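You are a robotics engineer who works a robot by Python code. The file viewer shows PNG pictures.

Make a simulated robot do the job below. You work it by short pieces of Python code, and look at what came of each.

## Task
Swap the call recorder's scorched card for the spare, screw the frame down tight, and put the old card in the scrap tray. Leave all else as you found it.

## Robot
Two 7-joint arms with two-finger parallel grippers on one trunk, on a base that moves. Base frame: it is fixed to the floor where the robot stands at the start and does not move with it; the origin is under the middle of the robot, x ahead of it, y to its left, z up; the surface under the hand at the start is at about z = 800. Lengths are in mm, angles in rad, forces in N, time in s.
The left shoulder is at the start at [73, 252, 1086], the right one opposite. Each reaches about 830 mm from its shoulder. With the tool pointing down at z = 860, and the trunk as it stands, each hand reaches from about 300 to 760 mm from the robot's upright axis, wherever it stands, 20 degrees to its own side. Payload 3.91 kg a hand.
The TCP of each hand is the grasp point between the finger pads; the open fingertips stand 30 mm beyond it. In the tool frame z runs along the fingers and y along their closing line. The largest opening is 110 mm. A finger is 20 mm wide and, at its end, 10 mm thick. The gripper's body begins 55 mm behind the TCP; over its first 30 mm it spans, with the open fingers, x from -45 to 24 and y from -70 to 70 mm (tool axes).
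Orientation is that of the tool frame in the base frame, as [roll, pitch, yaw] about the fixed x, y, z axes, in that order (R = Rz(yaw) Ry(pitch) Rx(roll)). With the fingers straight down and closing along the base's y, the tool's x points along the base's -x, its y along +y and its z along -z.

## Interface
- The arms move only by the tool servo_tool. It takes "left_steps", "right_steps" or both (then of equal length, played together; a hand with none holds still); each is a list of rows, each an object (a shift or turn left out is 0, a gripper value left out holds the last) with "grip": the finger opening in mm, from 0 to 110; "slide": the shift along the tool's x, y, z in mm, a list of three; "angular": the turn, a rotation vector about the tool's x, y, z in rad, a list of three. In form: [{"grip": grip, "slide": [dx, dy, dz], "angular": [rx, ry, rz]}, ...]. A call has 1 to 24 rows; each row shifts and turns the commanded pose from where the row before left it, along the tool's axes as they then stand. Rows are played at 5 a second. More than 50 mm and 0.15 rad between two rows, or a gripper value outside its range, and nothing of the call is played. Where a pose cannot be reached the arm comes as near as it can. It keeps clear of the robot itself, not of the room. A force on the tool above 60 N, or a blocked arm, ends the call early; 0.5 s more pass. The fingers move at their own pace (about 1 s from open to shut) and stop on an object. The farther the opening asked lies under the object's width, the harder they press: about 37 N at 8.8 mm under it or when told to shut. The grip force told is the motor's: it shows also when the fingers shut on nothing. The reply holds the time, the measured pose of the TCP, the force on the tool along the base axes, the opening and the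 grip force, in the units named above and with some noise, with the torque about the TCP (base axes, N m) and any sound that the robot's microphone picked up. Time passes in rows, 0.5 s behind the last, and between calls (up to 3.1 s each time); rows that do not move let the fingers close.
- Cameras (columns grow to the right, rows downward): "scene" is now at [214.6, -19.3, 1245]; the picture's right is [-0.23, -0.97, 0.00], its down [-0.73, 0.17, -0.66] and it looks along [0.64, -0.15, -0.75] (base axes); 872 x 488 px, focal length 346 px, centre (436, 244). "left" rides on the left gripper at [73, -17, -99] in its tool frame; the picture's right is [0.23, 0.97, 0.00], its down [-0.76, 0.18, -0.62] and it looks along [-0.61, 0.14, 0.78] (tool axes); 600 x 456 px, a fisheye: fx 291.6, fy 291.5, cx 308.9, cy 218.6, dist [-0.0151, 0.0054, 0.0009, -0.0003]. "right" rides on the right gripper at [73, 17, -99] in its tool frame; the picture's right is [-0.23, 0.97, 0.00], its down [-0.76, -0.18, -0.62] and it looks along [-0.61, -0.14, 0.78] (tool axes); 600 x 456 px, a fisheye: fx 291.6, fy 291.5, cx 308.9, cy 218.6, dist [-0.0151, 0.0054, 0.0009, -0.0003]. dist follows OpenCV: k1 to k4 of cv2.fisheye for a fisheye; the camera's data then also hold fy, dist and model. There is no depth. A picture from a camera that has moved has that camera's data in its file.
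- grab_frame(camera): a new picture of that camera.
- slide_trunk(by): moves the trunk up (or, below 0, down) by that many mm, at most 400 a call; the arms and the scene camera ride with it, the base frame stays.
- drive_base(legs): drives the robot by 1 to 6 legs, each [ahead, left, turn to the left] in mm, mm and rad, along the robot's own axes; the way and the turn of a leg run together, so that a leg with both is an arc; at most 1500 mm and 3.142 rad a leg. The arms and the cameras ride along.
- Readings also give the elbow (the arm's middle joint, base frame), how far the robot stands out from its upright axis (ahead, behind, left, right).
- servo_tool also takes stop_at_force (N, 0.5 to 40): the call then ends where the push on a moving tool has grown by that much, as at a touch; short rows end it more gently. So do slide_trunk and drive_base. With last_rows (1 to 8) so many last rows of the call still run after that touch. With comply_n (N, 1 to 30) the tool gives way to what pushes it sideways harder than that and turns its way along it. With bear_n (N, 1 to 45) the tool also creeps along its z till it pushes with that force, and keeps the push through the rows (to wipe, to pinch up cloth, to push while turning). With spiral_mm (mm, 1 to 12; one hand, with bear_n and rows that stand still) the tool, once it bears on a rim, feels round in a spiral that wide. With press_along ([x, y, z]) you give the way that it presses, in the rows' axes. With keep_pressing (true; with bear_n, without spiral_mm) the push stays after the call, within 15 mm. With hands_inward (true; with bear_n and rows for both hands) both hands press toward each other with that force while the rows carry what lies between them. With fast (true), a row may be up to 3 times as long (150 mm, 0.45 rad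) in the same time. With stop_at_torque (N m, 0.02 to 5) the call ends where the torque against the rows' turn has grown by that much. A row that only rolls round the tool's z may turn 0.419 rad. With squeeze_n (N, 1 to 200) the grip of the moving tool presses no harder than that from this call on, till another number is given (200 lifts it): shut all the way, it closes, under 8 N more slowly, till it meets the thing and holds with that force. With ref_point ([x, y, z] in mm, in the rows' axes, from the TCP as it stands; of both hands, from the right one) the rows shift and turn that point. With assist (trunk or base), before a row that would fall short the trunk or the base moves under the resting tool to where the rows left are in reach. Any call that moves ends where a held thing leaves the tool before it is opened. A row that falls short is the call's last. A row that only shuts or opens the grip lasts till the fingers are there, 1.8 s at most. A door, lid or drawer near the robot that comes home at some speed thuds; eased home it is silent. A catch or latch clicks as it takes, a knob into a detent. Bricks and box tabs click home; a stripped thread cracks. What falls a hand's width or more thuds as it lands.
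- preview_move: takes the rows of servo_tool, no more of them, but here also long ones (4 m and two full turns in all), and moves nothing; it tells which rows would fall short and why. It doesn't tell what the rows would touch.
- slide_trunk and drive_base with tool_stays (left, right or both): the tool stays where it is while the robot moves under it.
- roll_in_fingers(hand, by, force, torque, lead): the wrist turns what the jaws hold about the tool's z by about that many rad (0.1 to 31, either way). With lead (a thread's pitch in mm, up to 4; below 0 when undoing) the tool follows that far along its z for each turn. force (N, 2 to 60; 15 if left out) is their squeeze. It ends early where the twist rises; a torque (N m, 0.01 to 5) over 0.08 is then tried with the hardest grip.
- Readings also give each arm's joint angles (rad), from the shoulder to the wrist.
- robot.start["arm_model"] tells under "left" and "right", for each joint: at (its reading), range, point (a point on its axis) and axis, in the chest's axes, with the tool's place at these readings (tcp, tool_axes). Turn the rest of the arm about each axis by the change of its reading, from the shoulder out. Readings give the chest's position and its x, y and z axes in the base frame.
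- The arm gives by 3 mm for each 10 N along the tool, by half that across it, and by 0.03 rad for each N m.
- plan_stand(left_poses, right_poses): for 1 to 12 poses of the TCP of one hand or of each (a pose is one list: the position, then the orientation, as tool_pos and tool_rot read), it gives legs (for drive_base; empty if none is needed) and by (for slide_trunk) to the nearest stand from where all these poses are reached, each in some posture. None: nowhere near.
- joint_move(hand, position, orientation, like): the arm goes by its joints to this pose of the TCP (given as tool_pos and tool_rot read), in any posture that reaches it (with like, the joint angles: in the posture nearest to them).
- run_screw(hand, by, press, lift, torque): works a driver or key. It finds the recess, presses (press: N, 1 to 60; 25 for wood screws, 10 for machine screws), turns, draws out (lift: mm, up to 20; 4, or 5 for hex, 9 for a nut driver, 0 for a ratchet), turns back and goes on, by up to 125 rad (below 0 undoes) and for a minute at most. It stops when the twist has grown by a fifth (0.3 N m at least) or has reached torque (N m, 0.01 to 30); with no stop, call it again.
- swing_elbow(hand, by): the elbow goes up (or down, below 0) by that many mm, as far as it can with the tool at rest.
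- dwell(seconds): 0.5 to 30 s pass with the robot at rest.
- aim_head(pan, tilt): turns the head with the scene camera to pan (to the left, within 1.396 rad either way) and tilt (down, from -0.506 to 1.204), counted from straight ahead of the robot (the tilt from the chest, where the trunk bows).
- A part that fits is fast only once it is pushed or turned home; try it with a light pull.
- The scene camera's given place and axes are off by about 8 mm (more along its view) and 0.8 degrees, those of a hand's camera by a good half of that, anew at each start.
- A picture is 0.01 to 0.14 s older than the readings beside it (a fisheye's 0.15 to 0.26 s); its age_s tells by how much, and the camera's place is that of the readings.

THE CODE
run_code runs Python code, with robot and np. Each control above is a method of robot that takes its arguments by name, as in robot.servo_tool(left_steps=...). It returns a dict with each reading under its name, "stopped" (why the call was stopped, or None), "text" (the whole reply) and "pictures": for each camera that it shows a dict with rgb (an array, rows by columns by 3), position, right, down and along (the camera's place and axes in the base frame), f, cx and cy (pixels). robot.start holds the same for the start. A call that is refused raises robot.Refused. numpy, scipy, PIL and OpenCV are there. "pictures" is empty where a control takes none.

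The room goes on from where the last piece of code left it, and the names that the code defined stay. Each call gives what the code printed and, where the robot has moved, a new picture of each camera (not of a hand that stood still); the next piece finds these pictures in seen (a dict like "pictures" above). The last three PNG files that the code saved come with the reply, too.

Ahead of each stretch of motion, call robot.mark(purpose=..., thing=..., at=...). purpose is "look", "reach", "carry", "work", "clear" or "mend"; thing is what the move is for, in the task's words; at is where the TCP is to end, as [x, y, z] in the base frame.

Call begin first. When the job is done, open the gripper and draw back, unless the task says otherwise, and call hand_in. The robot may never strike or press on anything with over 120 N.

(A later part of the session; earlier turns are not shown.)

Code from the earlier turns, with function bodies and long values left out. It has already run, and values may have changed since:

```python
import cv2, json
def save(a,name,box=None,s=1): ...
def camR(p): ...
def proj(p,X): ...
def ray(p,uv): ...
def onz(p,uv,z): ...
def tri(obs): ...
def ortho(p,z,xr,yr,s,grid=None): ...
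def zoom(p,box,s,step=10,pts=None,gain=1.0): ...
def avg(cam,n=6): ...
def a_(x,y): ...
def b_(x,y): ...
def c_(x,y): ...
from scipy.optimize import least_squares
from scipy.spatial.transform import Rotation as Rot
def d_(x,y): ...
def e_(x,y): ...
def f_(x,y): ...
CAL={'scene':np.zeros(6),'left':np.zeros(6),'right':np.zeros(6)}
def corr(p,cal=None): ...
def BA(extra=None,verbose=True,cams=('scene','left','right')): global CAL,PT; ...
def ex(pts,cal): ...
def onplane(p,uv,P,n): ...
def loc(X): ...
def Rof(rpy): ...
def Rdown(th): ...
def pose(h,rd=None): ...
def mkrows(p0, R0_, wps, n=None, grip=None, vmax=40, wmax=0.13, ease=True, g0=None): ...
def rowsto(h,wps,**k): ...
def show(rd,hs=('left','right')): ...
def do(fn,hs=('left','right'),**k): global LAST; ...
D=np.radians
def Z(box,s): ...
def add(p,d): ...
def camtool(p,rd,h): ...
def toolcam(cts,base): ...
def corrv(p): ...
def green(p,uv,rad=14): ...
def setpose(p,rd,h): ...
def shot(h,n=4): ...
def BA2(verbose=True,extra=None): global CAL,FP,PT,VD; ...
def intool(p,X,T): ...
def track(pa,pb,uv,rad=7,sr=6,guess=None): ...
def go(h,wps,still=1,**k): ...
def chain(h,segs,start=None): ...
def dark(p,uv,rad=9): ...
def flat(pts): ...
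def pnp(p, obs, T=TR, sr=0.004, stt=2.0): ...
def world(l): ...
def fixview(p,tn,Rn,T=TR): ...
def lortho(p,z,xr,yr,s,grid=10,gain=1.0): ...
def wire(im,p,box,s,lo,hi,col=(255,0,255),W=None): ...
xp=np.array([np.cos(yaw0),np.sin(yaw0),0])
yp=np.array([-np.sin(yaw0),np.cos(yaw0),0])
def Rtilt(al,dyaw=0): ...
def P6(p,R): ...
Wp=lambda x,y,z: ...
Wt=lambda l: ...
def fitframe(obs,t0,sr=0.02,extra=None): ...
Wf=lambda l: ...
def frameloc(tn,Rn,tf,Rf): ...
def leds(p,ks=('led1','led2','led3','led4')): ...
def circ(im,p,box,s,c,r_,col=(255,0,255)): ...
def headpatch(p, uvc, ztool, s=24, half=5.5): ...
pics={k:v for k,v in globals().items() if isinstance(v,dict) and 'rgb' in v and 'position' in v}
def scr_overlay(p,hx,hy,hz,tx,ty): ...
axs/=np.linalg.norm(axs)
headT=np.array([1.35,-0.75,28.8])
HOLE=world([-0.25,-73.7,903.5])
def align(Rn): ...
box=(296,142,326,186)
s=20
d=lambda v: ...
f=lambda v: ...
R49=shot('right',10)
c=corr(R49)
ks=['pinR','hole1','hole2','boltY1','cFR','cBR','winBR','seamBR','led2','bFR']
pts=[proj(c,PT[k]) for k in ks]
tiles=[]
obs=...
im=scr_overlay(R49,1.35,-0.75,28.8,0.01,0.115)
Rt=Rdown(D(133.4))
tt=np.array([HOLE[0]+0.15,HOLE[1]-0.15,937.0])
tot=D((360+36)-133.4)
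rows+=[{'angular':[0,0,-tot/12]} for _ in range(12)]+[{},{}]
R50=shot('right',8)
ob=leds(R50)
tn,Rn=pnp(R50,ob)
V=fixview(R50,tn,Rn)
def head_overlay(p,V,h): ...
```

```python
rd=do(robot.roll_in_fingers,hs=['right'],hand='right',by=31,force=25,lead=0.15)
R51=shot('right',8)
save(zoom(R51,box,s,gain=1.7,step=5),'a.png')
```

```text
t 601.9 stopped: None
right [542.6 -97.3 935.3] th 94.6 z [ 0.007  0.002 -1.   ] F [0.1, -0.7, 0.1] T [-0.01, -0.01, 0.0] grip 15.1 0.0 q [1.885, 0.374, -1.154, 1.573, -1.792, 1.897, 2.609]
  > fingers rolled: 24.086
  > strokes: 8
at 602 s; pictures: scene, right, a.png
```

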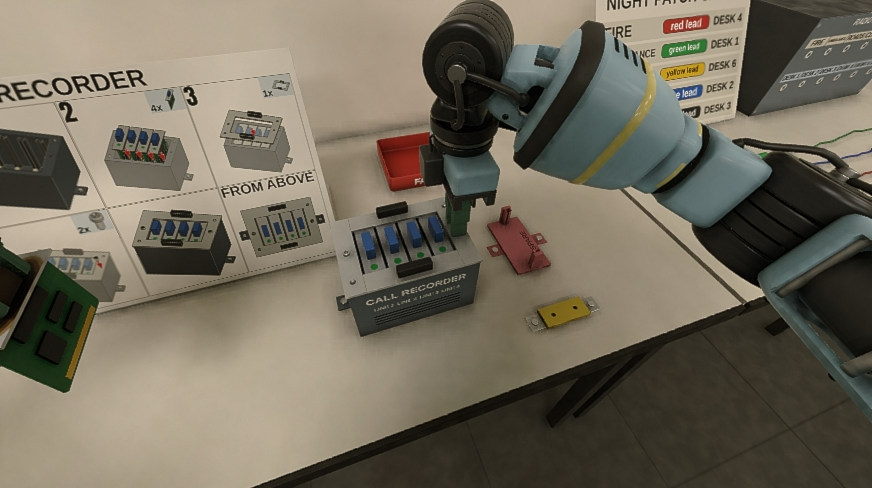

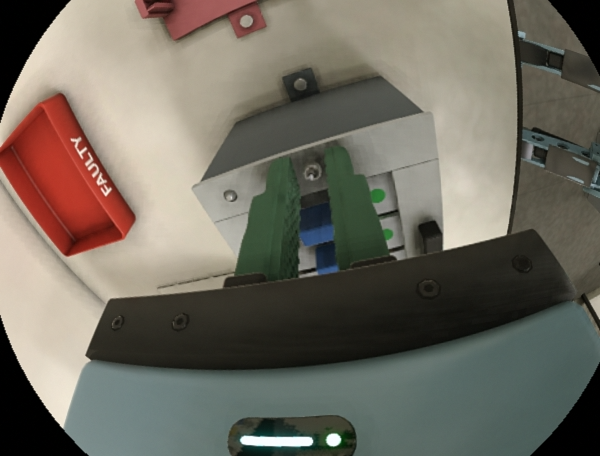

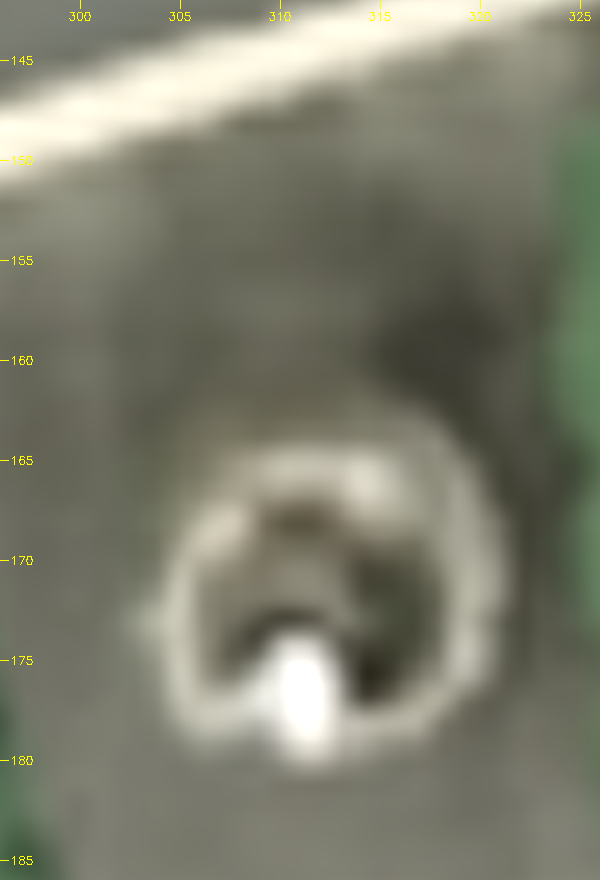

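```python
c=corr(R51)
ks=['pinR','boltS1','cFR','cBR','seamBR','led4','led3','winFR','bFR','bBR']
ks=[k for k in ks if k in PT]
pts=[proj(c,PT[k]) for k in ks]
tiles=[]
for k,q in zip(ks,pts):
    b=(int(q[0])-12,int(q[1])-12,int(q[0])+13,int(q[1])+13)
    im=zoom(R51,b,11,step=5,gain=1.25,pts=[q]); cv2.putText(im,k,(100,265),0,0.6,(0,255,255),1); tiles.append(im)
while len(tiles)<10: tiles.append(tiles[0]*0)
print({k:np.round(q,1).tolist() for k,q in zip(ks,pts)})
save(np.vstack([np.hstack(tiles[i:i+5]) for i in (0,5)]),'a.png')
print(green(R51,(377,196),10))
```

```text
{'pinR': [230.4, 193.0], 'boltS1': [245.9, 19.7], 'cFR': [432.2, 109.9], 'cBR': [191.1, 185.6], 'seamBR': [213.1, 219.9], 'led4': [376.6, 193.7], 'led3': [385.5, 232.4], 'winFR': [391.9, 168.6], 'bFR': [379.9, 73.8]}
[376.87351423 195.38242017]
at 602 s; pictures: a.png
```

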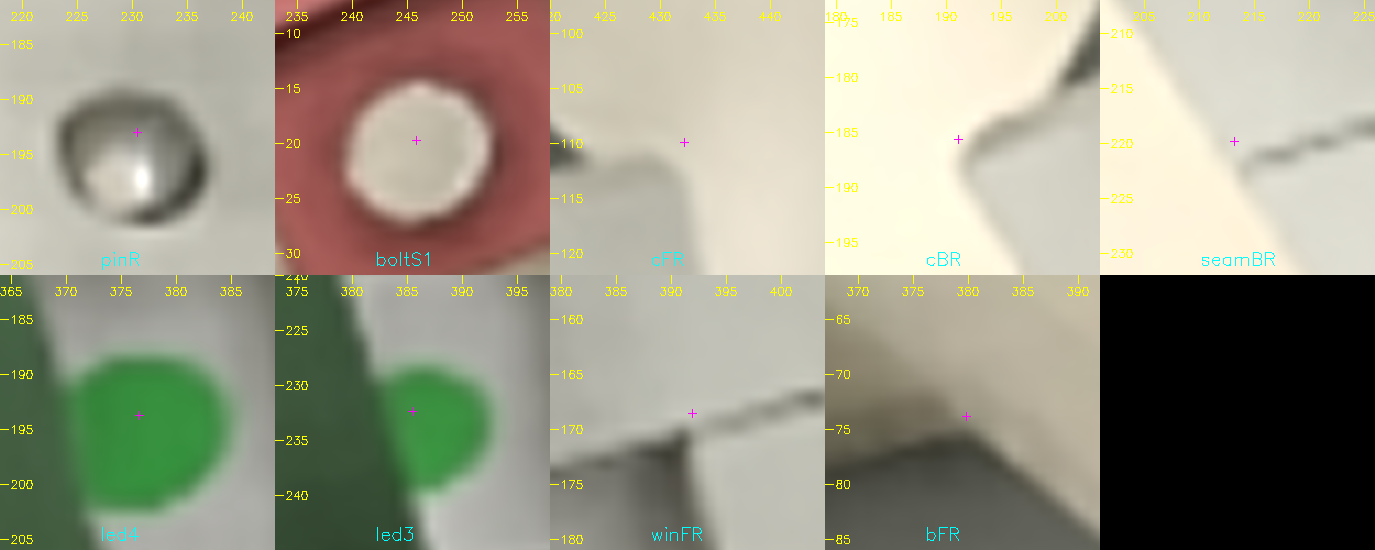

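```python
obs=[('pinR',(230.0,195.3)),('boltS1',(246.1,21.0)),('cFR',(431.9,111.3)),('cBR',(191.0,187.0)),('seamBR',(213.6,222.2)),('led4',(376.6,195.2)),('led3',(386.0,233.9)),('winFR',(391.4,170.0)),('bFR',(379.7,75.3))]
tn,Rn=pnp(R51,obs); print(tn,Rn[:,2],'hole in tool',((HOLE-tn)@Rn).round(2))
V=fixview(R51,tn,Rn)
save(np.hstack([head_overlay(R51,V,1.75),head_overlay(R51,V,2.5)]),'a.png')
```

```text
pnp shift [-0.22 -0.58 -0.47] [0.2 3.9 2.3] res [0.61 0.49 0.07 0.42 0.74 0.07 0.44 0.41 0.23]
[542.37583392 -97.87624083 934.83166982] [ 0.00798264 -0.00225202 -0.9999656 ] hole in tool [-0.42 -0.13 31.33]
at 602 s; pictures: a.png
```

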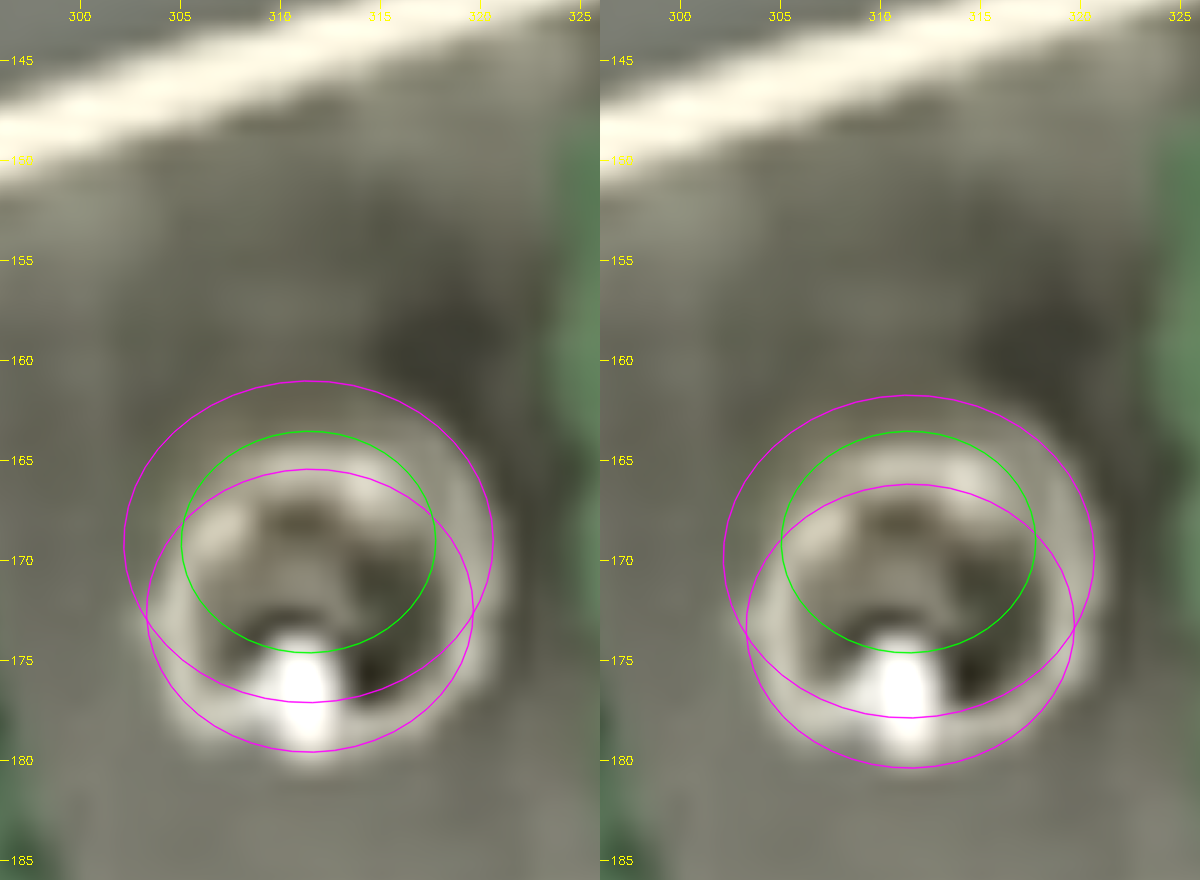

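```python
rows=[{'angular':[0,0,-0.4],'slide':[0,0,-0.35 if i==0 else 0]} for i in range(13)]+[{},{'grip':0},{},{}]
do(robot.servo_tool,hs=['right'],right_steps=rows,squeeze_n=200)
R52=shot('right',8)
rows=[{'angular':[0,0,0.22]} for i in range(23)]
do(robot.servo_tool,hs=['right'],right_steps=rows,stop_at_torque=0.09)
R53=shot('right',8)
save(np.hstack([zoom(R52,box,s,gain=1.7,step=5),zoom(R53,box,s,gain=1.7,step=5)]),'a.png')
```

```text
t 605.9 stopped: None
right [542.6 -97.4 935.4] th 32.7 z [ 0.002 -0.004 -1.   ] F [0.8, -2.2, 0.4] T [-0.08, -0.01, 0.01] grip 8.3 36.5 q [2.072, 0.421, -1.417, 1.571, -1.607, 1.714, -2.569]
  > right joints allow a turn about the tool's z of: [5.585, -0.349]
t 608.7 stopped: stopped in row 12 (right hand): the torque grew by the amount asked; the commanded pose is now the measured one
right [542.6 -97.5 935.2] th -98.4 z [ 0.005 -0.007 -1.   ] F [0.1, -0.6, 0.3] T [-0.04, 0.02, 0.01] grip 7.8 37.2 q [2.053, 0.417, -1.389, 1.571, -1.627, 1.735, -0.278]
  > right joints allow a turn about the tool's z of: [3.316, -2.618]
  > stopped in row 12 (right hand): the torque grew by the amount asked; the commanded pose is now the measured one
at 609 s; pictures: scene, right, a.png
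```

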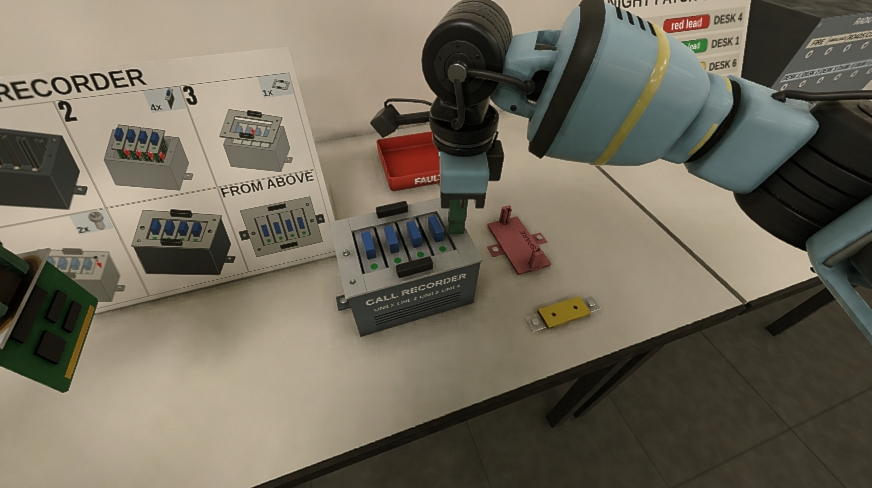

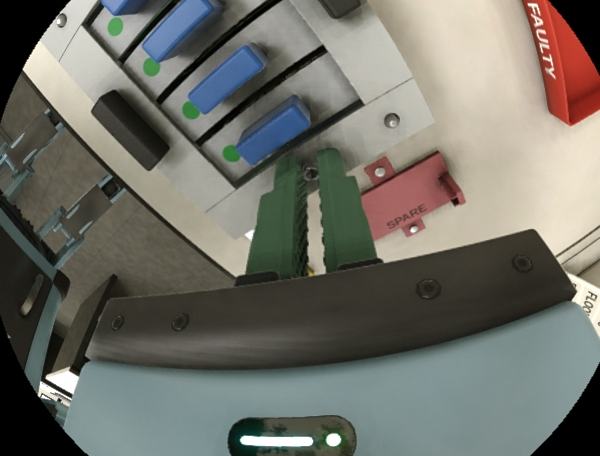

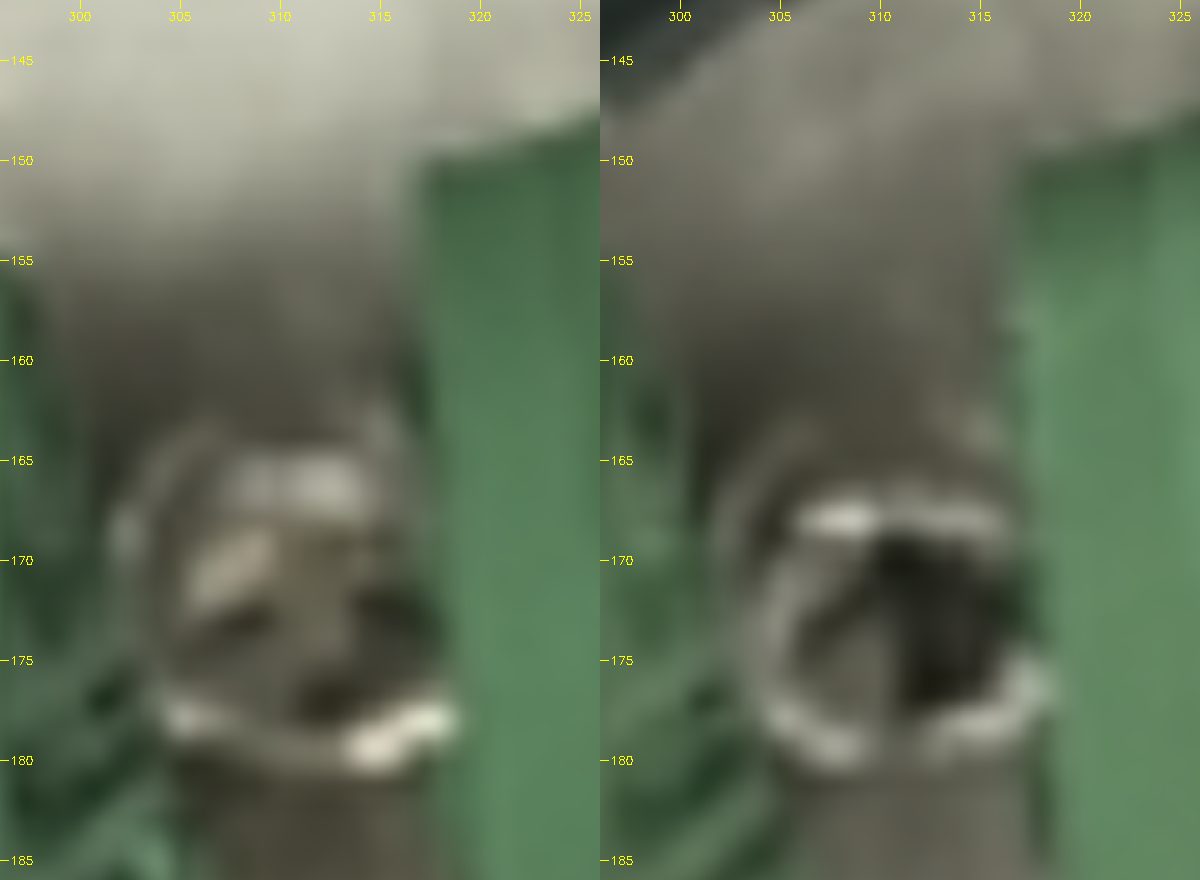

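```python
robot.mark(purpose='work',thing='tighten the right frame screw',at=[542.6,-97.5,935.2])
rows=[{'angular':[0,0,0.2]} for i in range(6)]+[{},{}]
do(robot.servo_tool,hs=['right'],right_steps=rows,stop_at_torque=0.3)
R54=shot('right',10)
save(np.hstack([zoom(R53,box,s,gain=1.7,step=5),zoom(R54,box,s,gain=1.7,step=5)]),'a.png')
```

```text
t 610.4 stopped: None
right [542.8 -97.5 935.3] th -167.2 z [ 0.004 -0.003 -1.   ] F [0.4, -0.7, -1.0] T [-0.01, -0.03, 0.04] grip 7.8 36.8 q [2.03, 0.414, -1.356, 1.569, -1.646, 1.756, 0.915]
  > right joints allow a turn about the tool's z of: [2.094, -3.84]
at 610 s; pictures: scene, right, a.png
```

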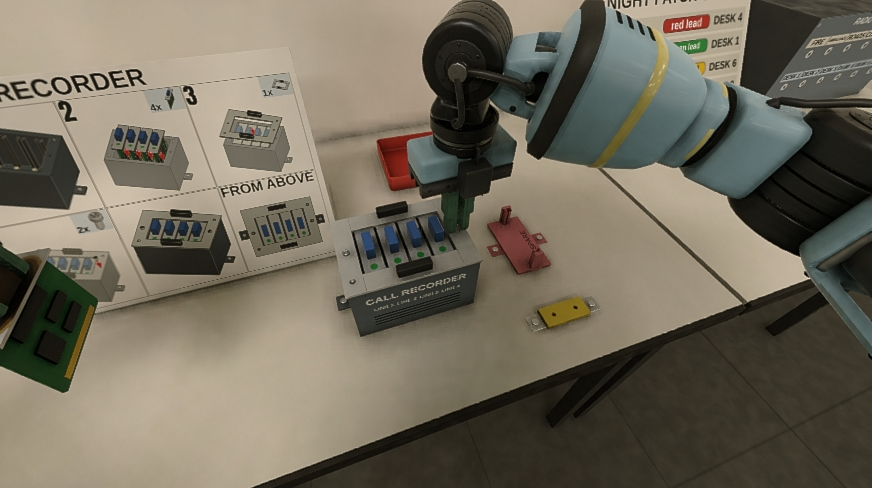

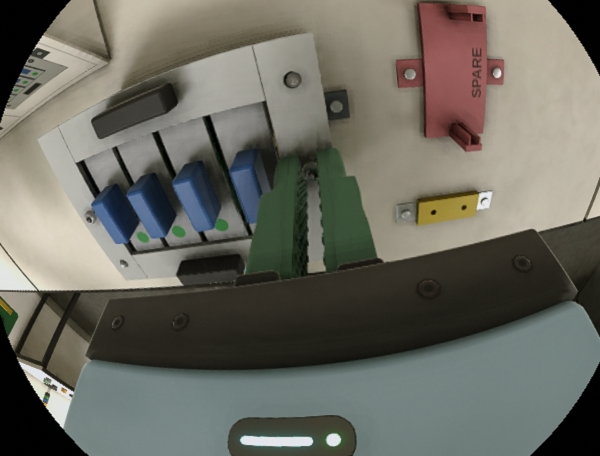

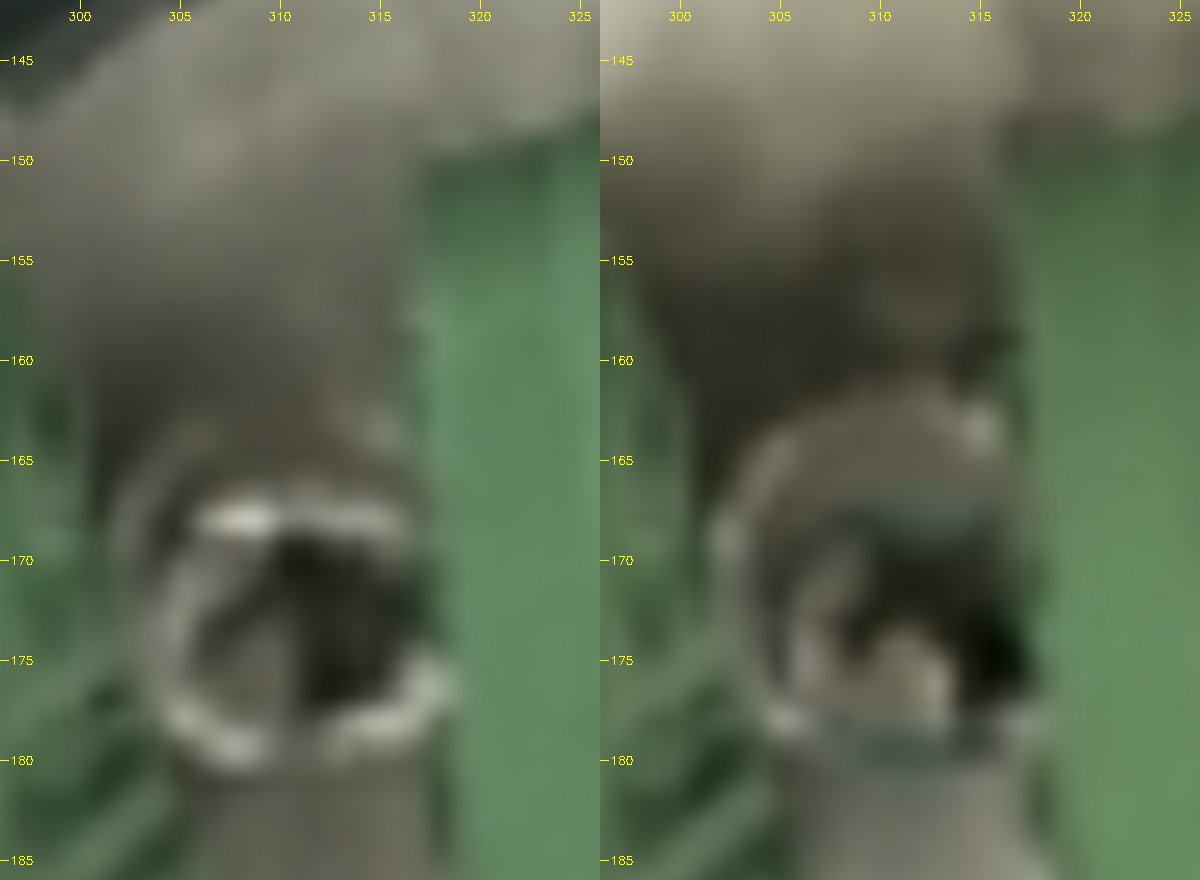

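```python
def rect(p,uv0,half=6.0,n=360,gain=1.8,z=906.6):
    c=corr(p); c0=onz(c,uv0,z)
    g=np.linspace(-half,half,n); A,B=np.meshgrid(g,g)
    X=c0+(-B)[...,None]*xp+(-A)[...,None]*yp
    uv=proj(c,X).astype(np.float32)
    im=cv2.remap(p['rgb'].astype(np.float32),uv[...,0],uv[...,1],cv2.INTER_CUBIC)
    return np.clip(im*gain,0,255)
save(np.hstack([rect(R51,(312,172.7)),rect(R52,(310.8,173.3)),rect(R53,(311,173.5)),rect(R54,(311,173.5))]),'a.png')
for k in ('R8','R9','R10','R11','R14','R15','R16','R17'):
    p=pics[k]; print(k,np.round(p['tool'][0]),round(np.degrees(np.arctan2(-p['tool'][1][1,0],-p['tool'][1][0,0]))),proj(corr(p),HOLE+[0,0,3]).round(1))
```

```text
R8 [543. -97. 938.] 37 [310.4 167.8]
R9 [543. -97. 942.] 36 [310.5 162.8]
R10 [542. -97. 935.] 36 [310.1 170.5]
R11 [543. -97. 942.] 37 [310.7 163.8]
R14 [519.  46. 949.] -80 [347.1 312. ]
R15 [515.  48. 935.] -80 [353.1 326.3]
R16 [517.  49. 936.] 41 [ 56.  115.5]
R17 [516.  48. 943.] 41 [ 63.5 111.4]
at 610 s; pictures: a.png
```

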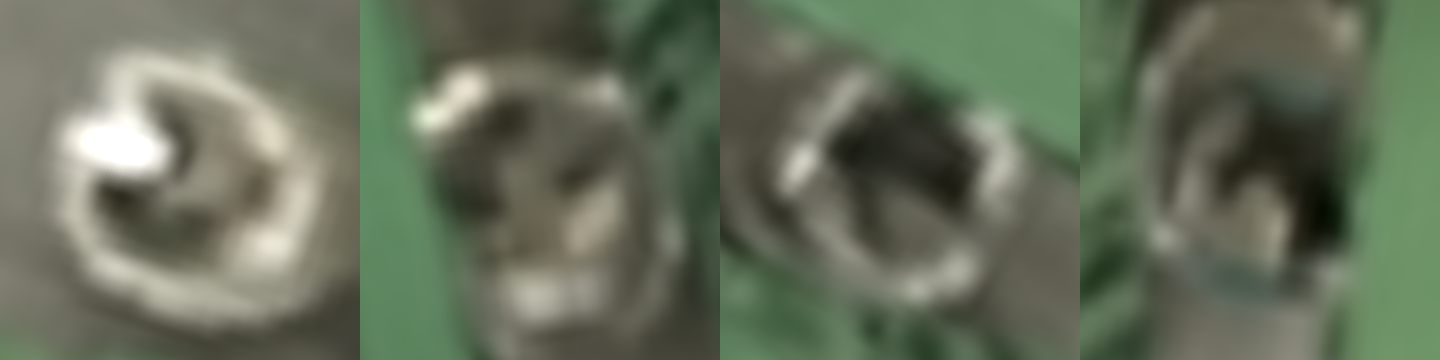

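```python
rows=[{'angular':[0,0,0.2]} for i in range(4)]+[{},{}]
do(robot.servo_tool,hs=['right'],right_steps=rows,stop_at_torque=0.3)
R55=shot('right',10)
save(np.hstack([zoom(R54,box,s,gain=1.7,step=5),zoom(R55,box,s,gain=1.7,step=5)]),'a.png')
save(np.hstack([rect(R53,(311,173.5)),rect(R54,(311,173.5)),rect(R55,(311,173.5))]),'b.png')
```

```text
t 611.7 stopped: None
right [542.8 -97.6 935.3] th 146.9 z [ 0.001 -0.004 -1.   ] F [0.5, -0.9, 0.2] T [-0.02, 0.02, 0.0] grip 7.7 37.0 q [2.021, 0.41, -1.349, 1.566, -1.651, 1.763, 1.714]
  > right joints allow a turn about the tool's z of: [1.222, -4.712]
at 612 s; pictures: scene, right, a.png, b.png
```

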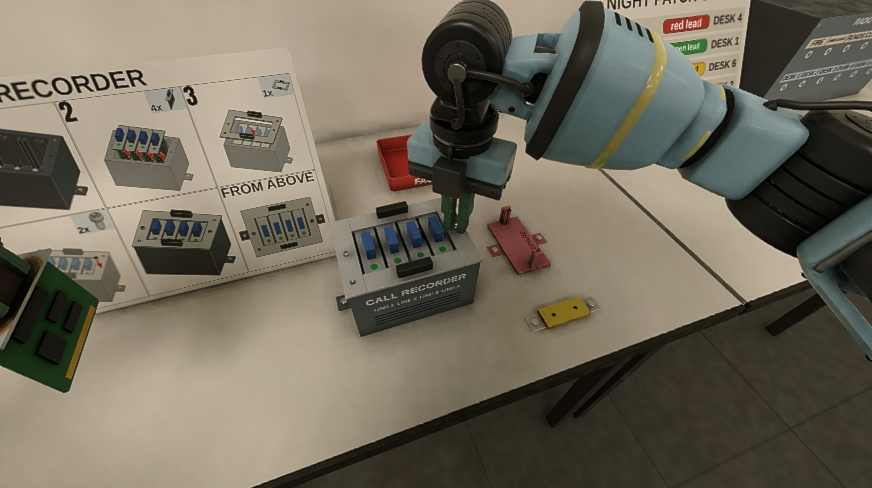

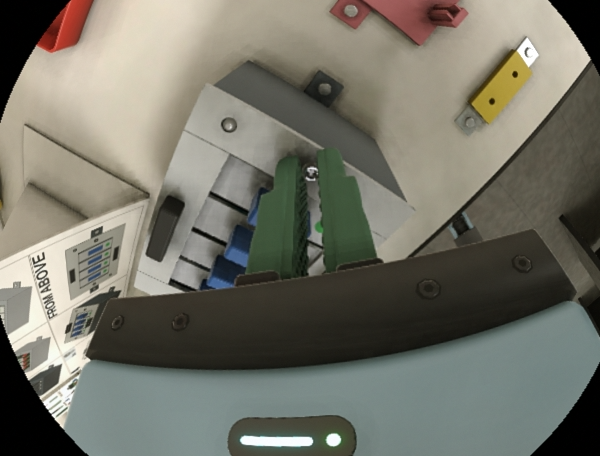

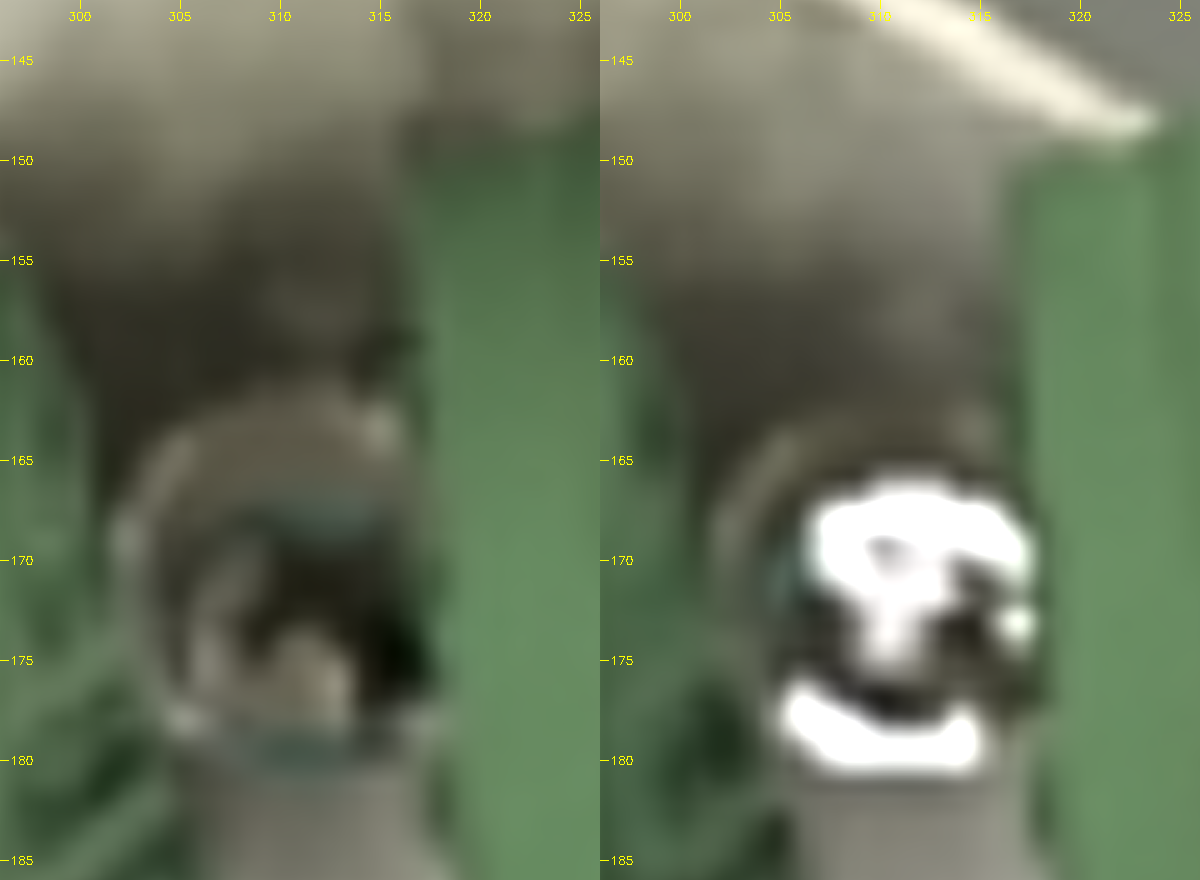

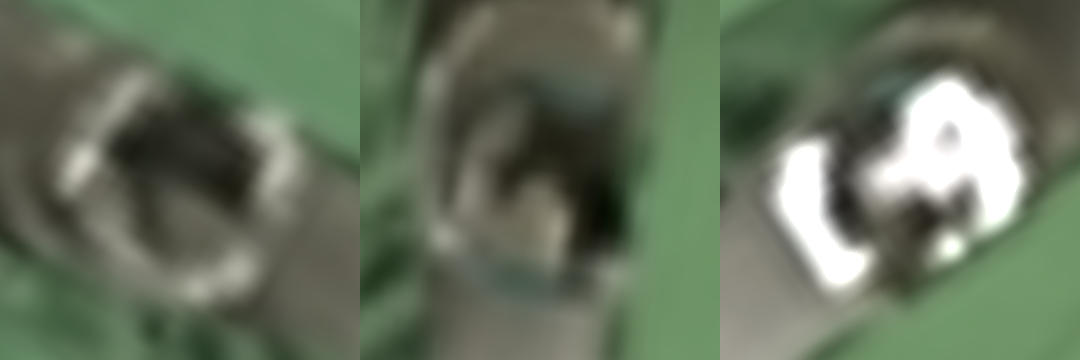

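```python
p0,R0_=pose('right')
park=np.array([405,-355,1000.])
rows=[{'grip':18.0}]+chain('right',[([(p0+[0,0,38],R0_)],dict(n=2,ease=False)),([([520,-150,1000],Rdown(D(150))),(park,Rdown(D(155)))],dict(vmax=38,grip=40))])+[{},{}]
pv=robot.preview_move(right_steps=rows); print(len(rows),pv['text'][:300])
assert 'every row' in pv['text']
robot.mark(purpose='clear',thing='right frame screw',at=f(park))
do(robot.servo_tool,right_steps=rows)
R56=shot('right',6); L4=shot('left',6); S11=avg('scene',8)
save(R56['rgb'],'r.png',s=2); save(L4['rgb'],'l.png',s=2); save(zoom(S11,(310,110,630,350),4.5,step=20,gain=1.2),'s.png')
```

```text
14 every row is in reach
t 614.9 stopped: None
left [ 422.2  289.6 1039.9] th -79.5 z [ 0.     0.002 -1.   ] F [0.0, 0.2, -0.6] T [0.03, -0.02, 0.01] grip 31.0 36.9 q [2.365, 1.075, -1.428, 2.072, 1.869, -1.833, -0.342]
right [ 404.5 -354.6  998.3] th 155.0 z [ 0.005 -0.002 -1.   ] F [-0.4, -0.2, 0.4] T [-0.02, -0.04, 0.0] grip 39.6 0.0 q [2.171, 1.29, -1.321, 2.14, -1.382, 1.822, 1.312]
  > right joints allow a turn about the tool's z of: [1.571, -4.189]
at 615 s; pictures: scene, right, r.png, l.png, s.png
```

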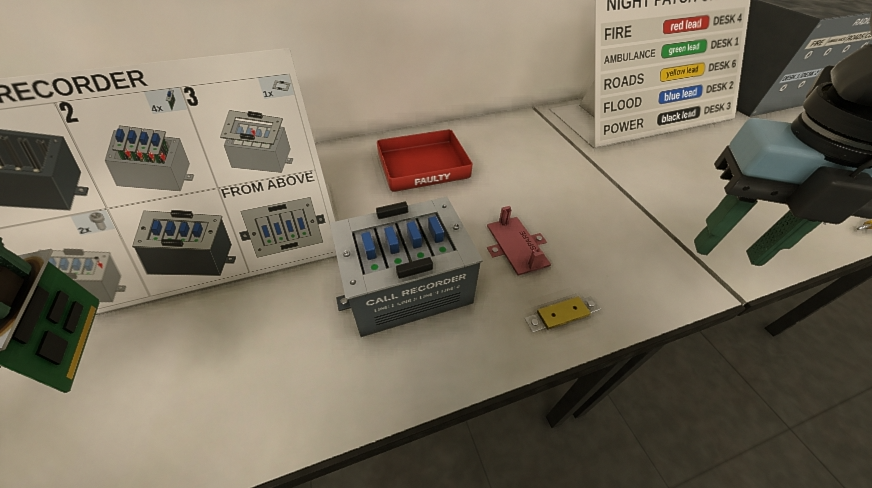

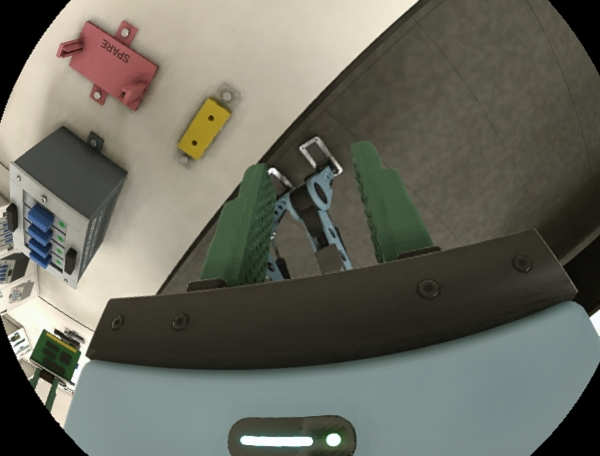

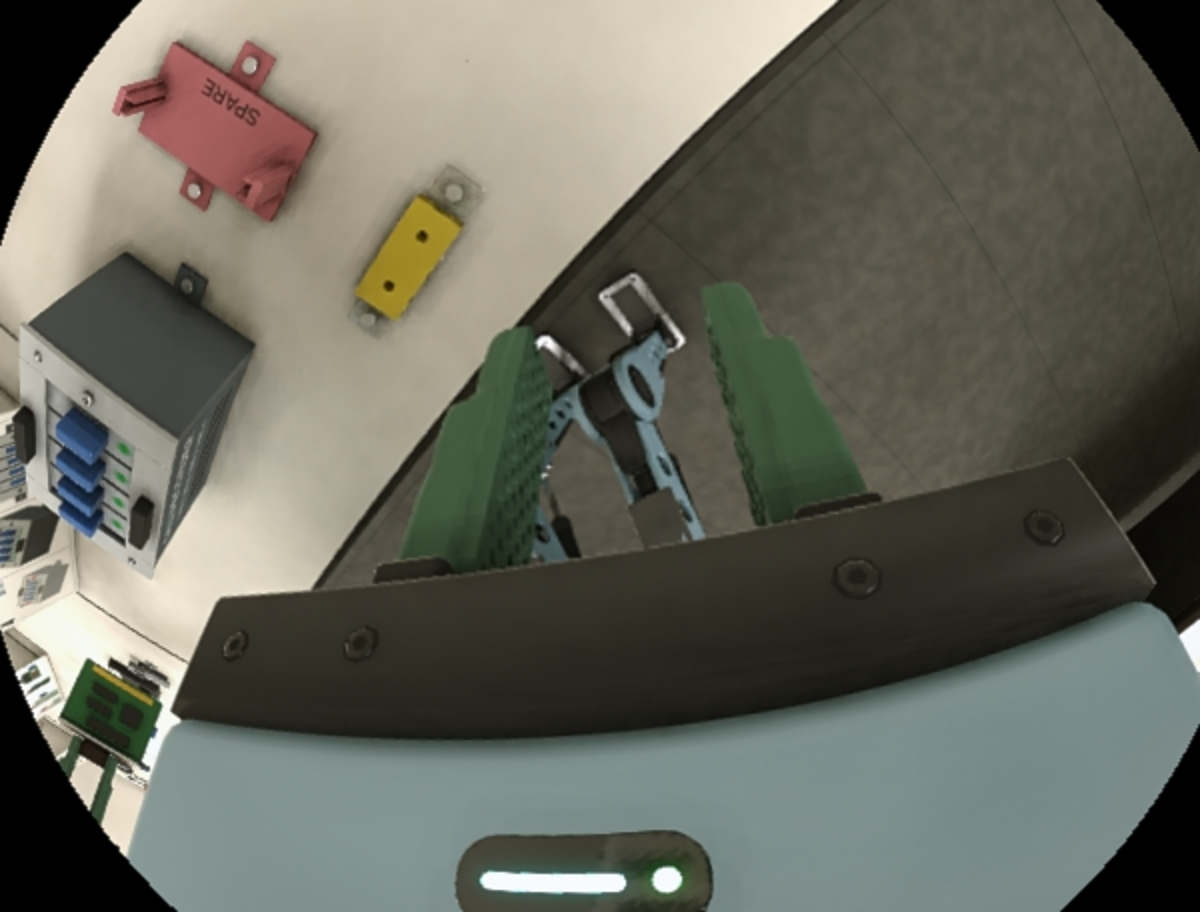

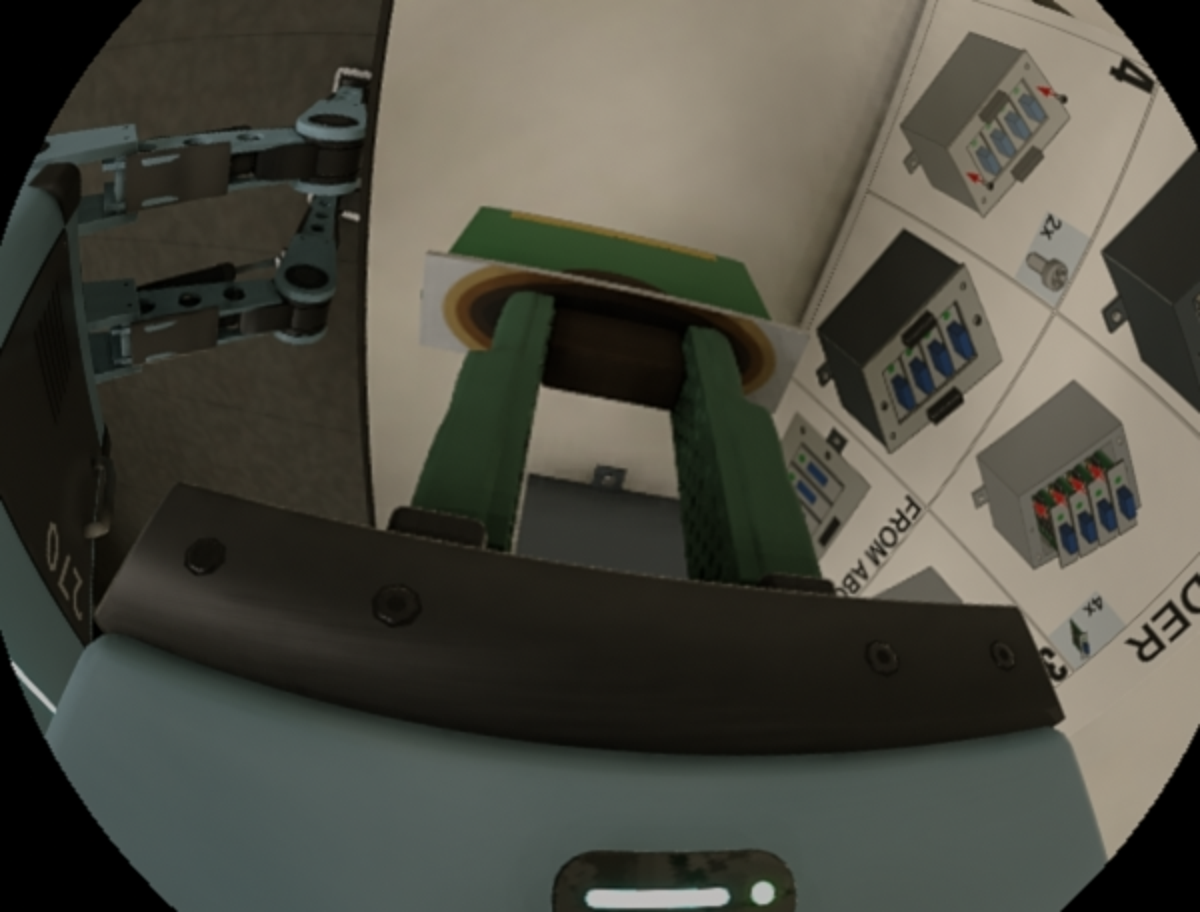

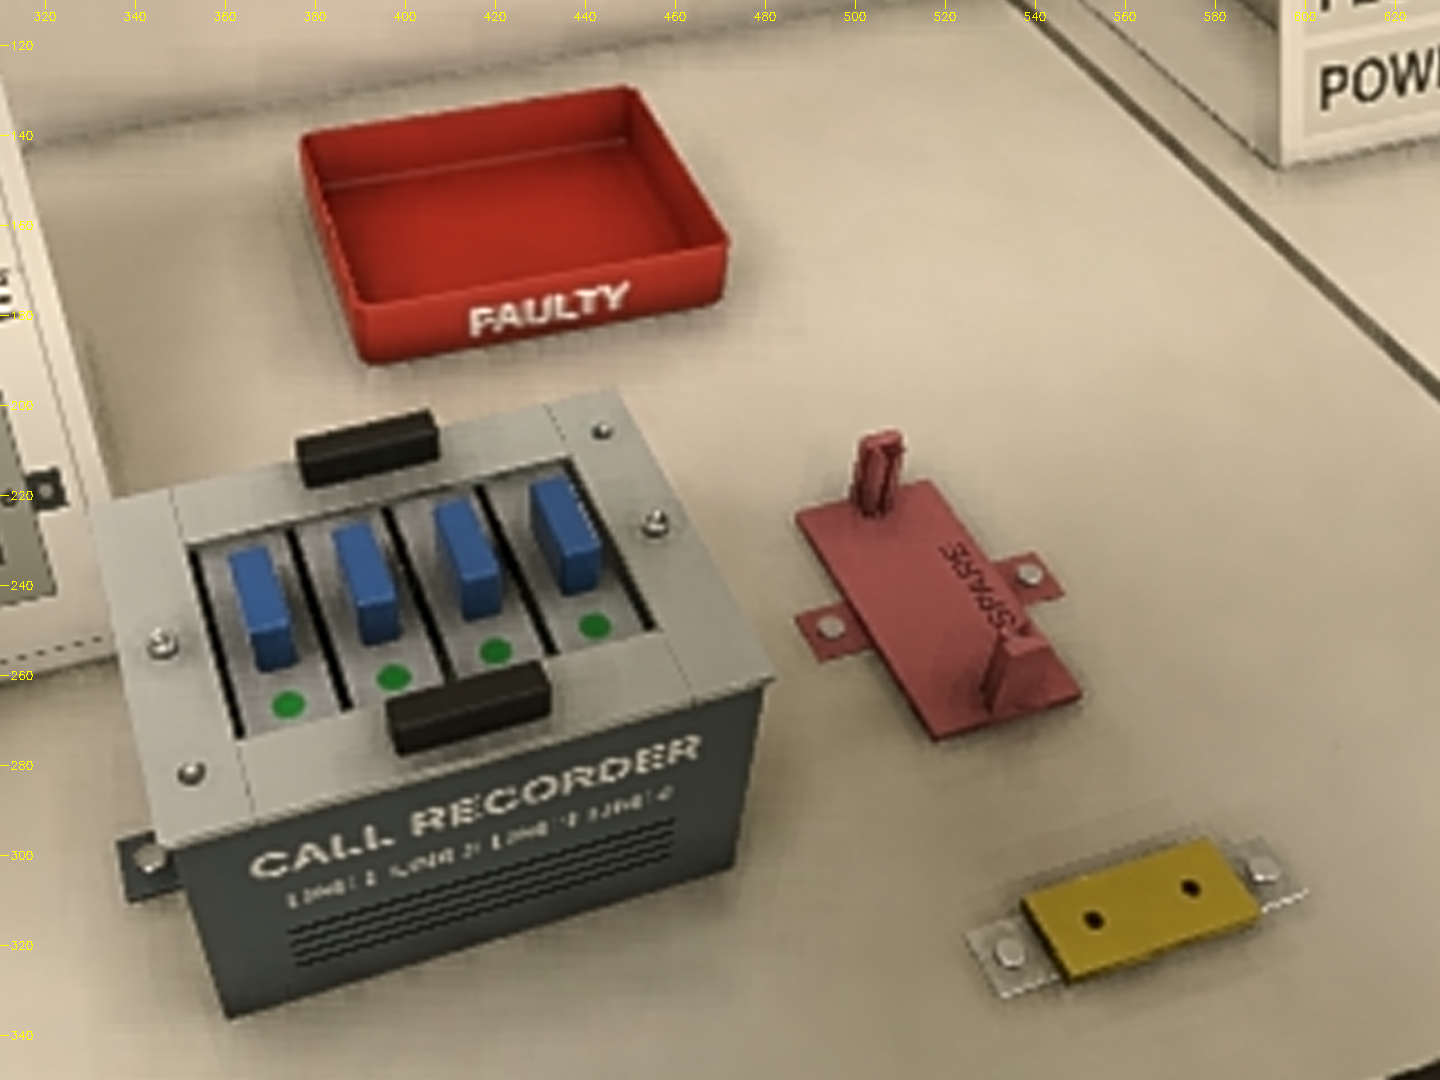

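```python
cs=corr(S11)
print('check', [(k,(proj(cs,PT[k])).round(1).tolist()) for k in ('led1','led4','hole1','hole2','boltS1')])
print('seen led1',green(S11,(374,266),5).round(1),'led4',green(S11,(442,249),5).round(1))
Zs=Z((310,110),4.5)
for nm,q in (('BL',(300,135)),('BR',(636,85)),('FR',(731,240)),('FL',(357,308))):
    X=onz(cs,Zs(*q),830); print(nm,X.round(),loc(X).round())
for nm,q in (('fl',(366,366)),('fr',(723,304))):
    X=onz(cs,Zs(*q),800); print(nm,X.round(),loc(X).round())
# tray from hand pictures
V51=fixview(R51,*pnp(R51,obs))
for nm,q in (('FR',(45,104)),('FL',(125,237)),('BL',(66,256))):
    X=onz(V51,q,830); print('R51',nm,loc(X).round())
# card in the left hand, from the right camera
pl_,Rl_=pose('left'); c56=corr(R56)
bx=(10,310,110,420); im=zoom(R56,bx,9,gain=1.2)
Wl=lambda l: pl_+Rl_@np.array(l,float)
wire(im,c56,bx,9,(-13,-50,31),(13,50,33),W=Wl); wire(im,c56,bx,9,(-1,-45,33),(1,45,117),W=Wl,col=(0,255,255))
save(im,'a.png')
bx=(0,230,130,410); im=zoom(S11,bx,6,gain=1.5)
wire(im,cs,bx,6,(-13,-50,31),(13,50,33),W=Wl); wire(im,cs,bx,6,(-1,-45,33),(1,45,117),W=Wl,col=(0,255,255))
save(im,'b.png')
save(zoom(R51,(0,80,150,270),5,gain=1.1),'c.png')
```

```text
Traceback (most recent call last):
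  File "code128", line 1, in <module>
    cs=corr(S11)
  File "code13", line 33, in corr
    d=(cal or CAL)[p['cam']]; R=camR(p)
                   ~^^^^^^^
KeyError: 'cam'
at 615 s; pictures: none, as the robot has not moved
```

```python
print(list(CAL.keys()))
S11['cam']='scene'
cs=corr(S11) if 'scene' in CAL else S11
ks=['led1','led2','led3','led4','hole1','hole2','boltS1','boltS2','boltY1']
Zs=Z((310,110),4.5)
seenpx=[Zs(288,704),Zs(394,677),Zs(495,651),Zs(595,625),Zs(1094,919),Zs(1191,887),Zs(831,627),Zs(1030,574),Zs(1010,952)]
Xk=np.array([PT[k] for k in ks]); U=np.array(seenpx)
print('before',(proj(cs,Xk)-U).round(1).tolist())
def adj(p,x):
    q=dict(p); q['position']=np.asarray(p['position'],float)+x[:3]
    q['right'],q['down'],q['along']=camR(p)@Rot.from_rotvec(x[3:]).as_matrix().T; return q
sol=least_squares(lambda x:np.concatenate([((proj(adj(cs,x),Xk)-U)/0.3).ravel(),x[:3]/6,x[3:]/0.012]),np.zeros(6))
cs=adj(cs,sol.x); print(sol.x.round(3),np.abs(proj(cs,Xk)-U).max())
for nm,q in (('BL',(300,135)),('BR',(636,85)),('FR',(731,240)),('FL',(357,308))):
    X=onz(cs,Zs(*q),830); print(nm,X.round(),loc(X).round())
for nm,q in (('fl',(366,366)),('fr',(723,304))):
    X=onz(cs,Zs(*q),800); print(nm,X.round(),loc(X).round())
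V51=fixview(R51,*pnp(R51,obs))
pl_,Rl_=pose('left'); c56=corr(R56)
bx=(10,310,110,420); im=zoom(R56,bx,9,gain=1.2)
Wl=lambda l: pl_+Rl_@np.array(l,float)
wire(im,c56,bx,9,(-13,-50,31),(13,50,33),W=Wl); wire(im,c56,bx,9,(-1,-45,33),(1,45,117),W=Wl,col=(0,255,255))
save(im,'a.png')
bx=(0,230,130,410); im=zoom(S11,bx,6,gain=1.5)
wire(im,cs,bx,6,(-13,-50,31),(13,50,33),W=Wl); wire(im,cs,bx,6,(-1,-45,33),(1,45,117),W=Wl,col=(0,255,255))
save(im,'b.png')
bx=(0,80,150,270); im=zoom(R51,bx,5,gain=1.1); wire(im,V51,bx,5,(222,-205,800),(361,-35,830),col=(0,255,255)); save(im,'c.png')
```

```text
['scene', 'left', 'right']
before [[0.3, -0.1], [0.2, -0.2], [0.4, -0.2], [0.2, -0.2], [0.2, -0.4], [0.2, -0.4], [0.2, -0.5], [0.3, -0.6], [0.3, -0.4]]
[-1.055e+00 -1.410e-01 -7.790e-01 -1.000e-03 -3.000e-03  0.000e+00] 0.15245266843163563
BL [894.   1. 830.] [363. -40. 830.]
BR [ 917. -167.  830.] [ 356. -209.  830.]
FR [ 783. -184.  830.] [ 221. -202.  830.]
FL [758. -17. 830.] [226. -33. 830.]
fl [756. -18. 800.] [224. -33. 800.]
fr [ 776. -182.  800.] [ 215. -198.  800.]
pnp shift [-0.22 -0.58 -0.47] [0.2 3.9 2.3] res [0.61 0.49 0.07 0.42 0.74 0.07 0.44 0.41 0.23]
at 615 s; pictures: a.png, b.png, c.png
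```

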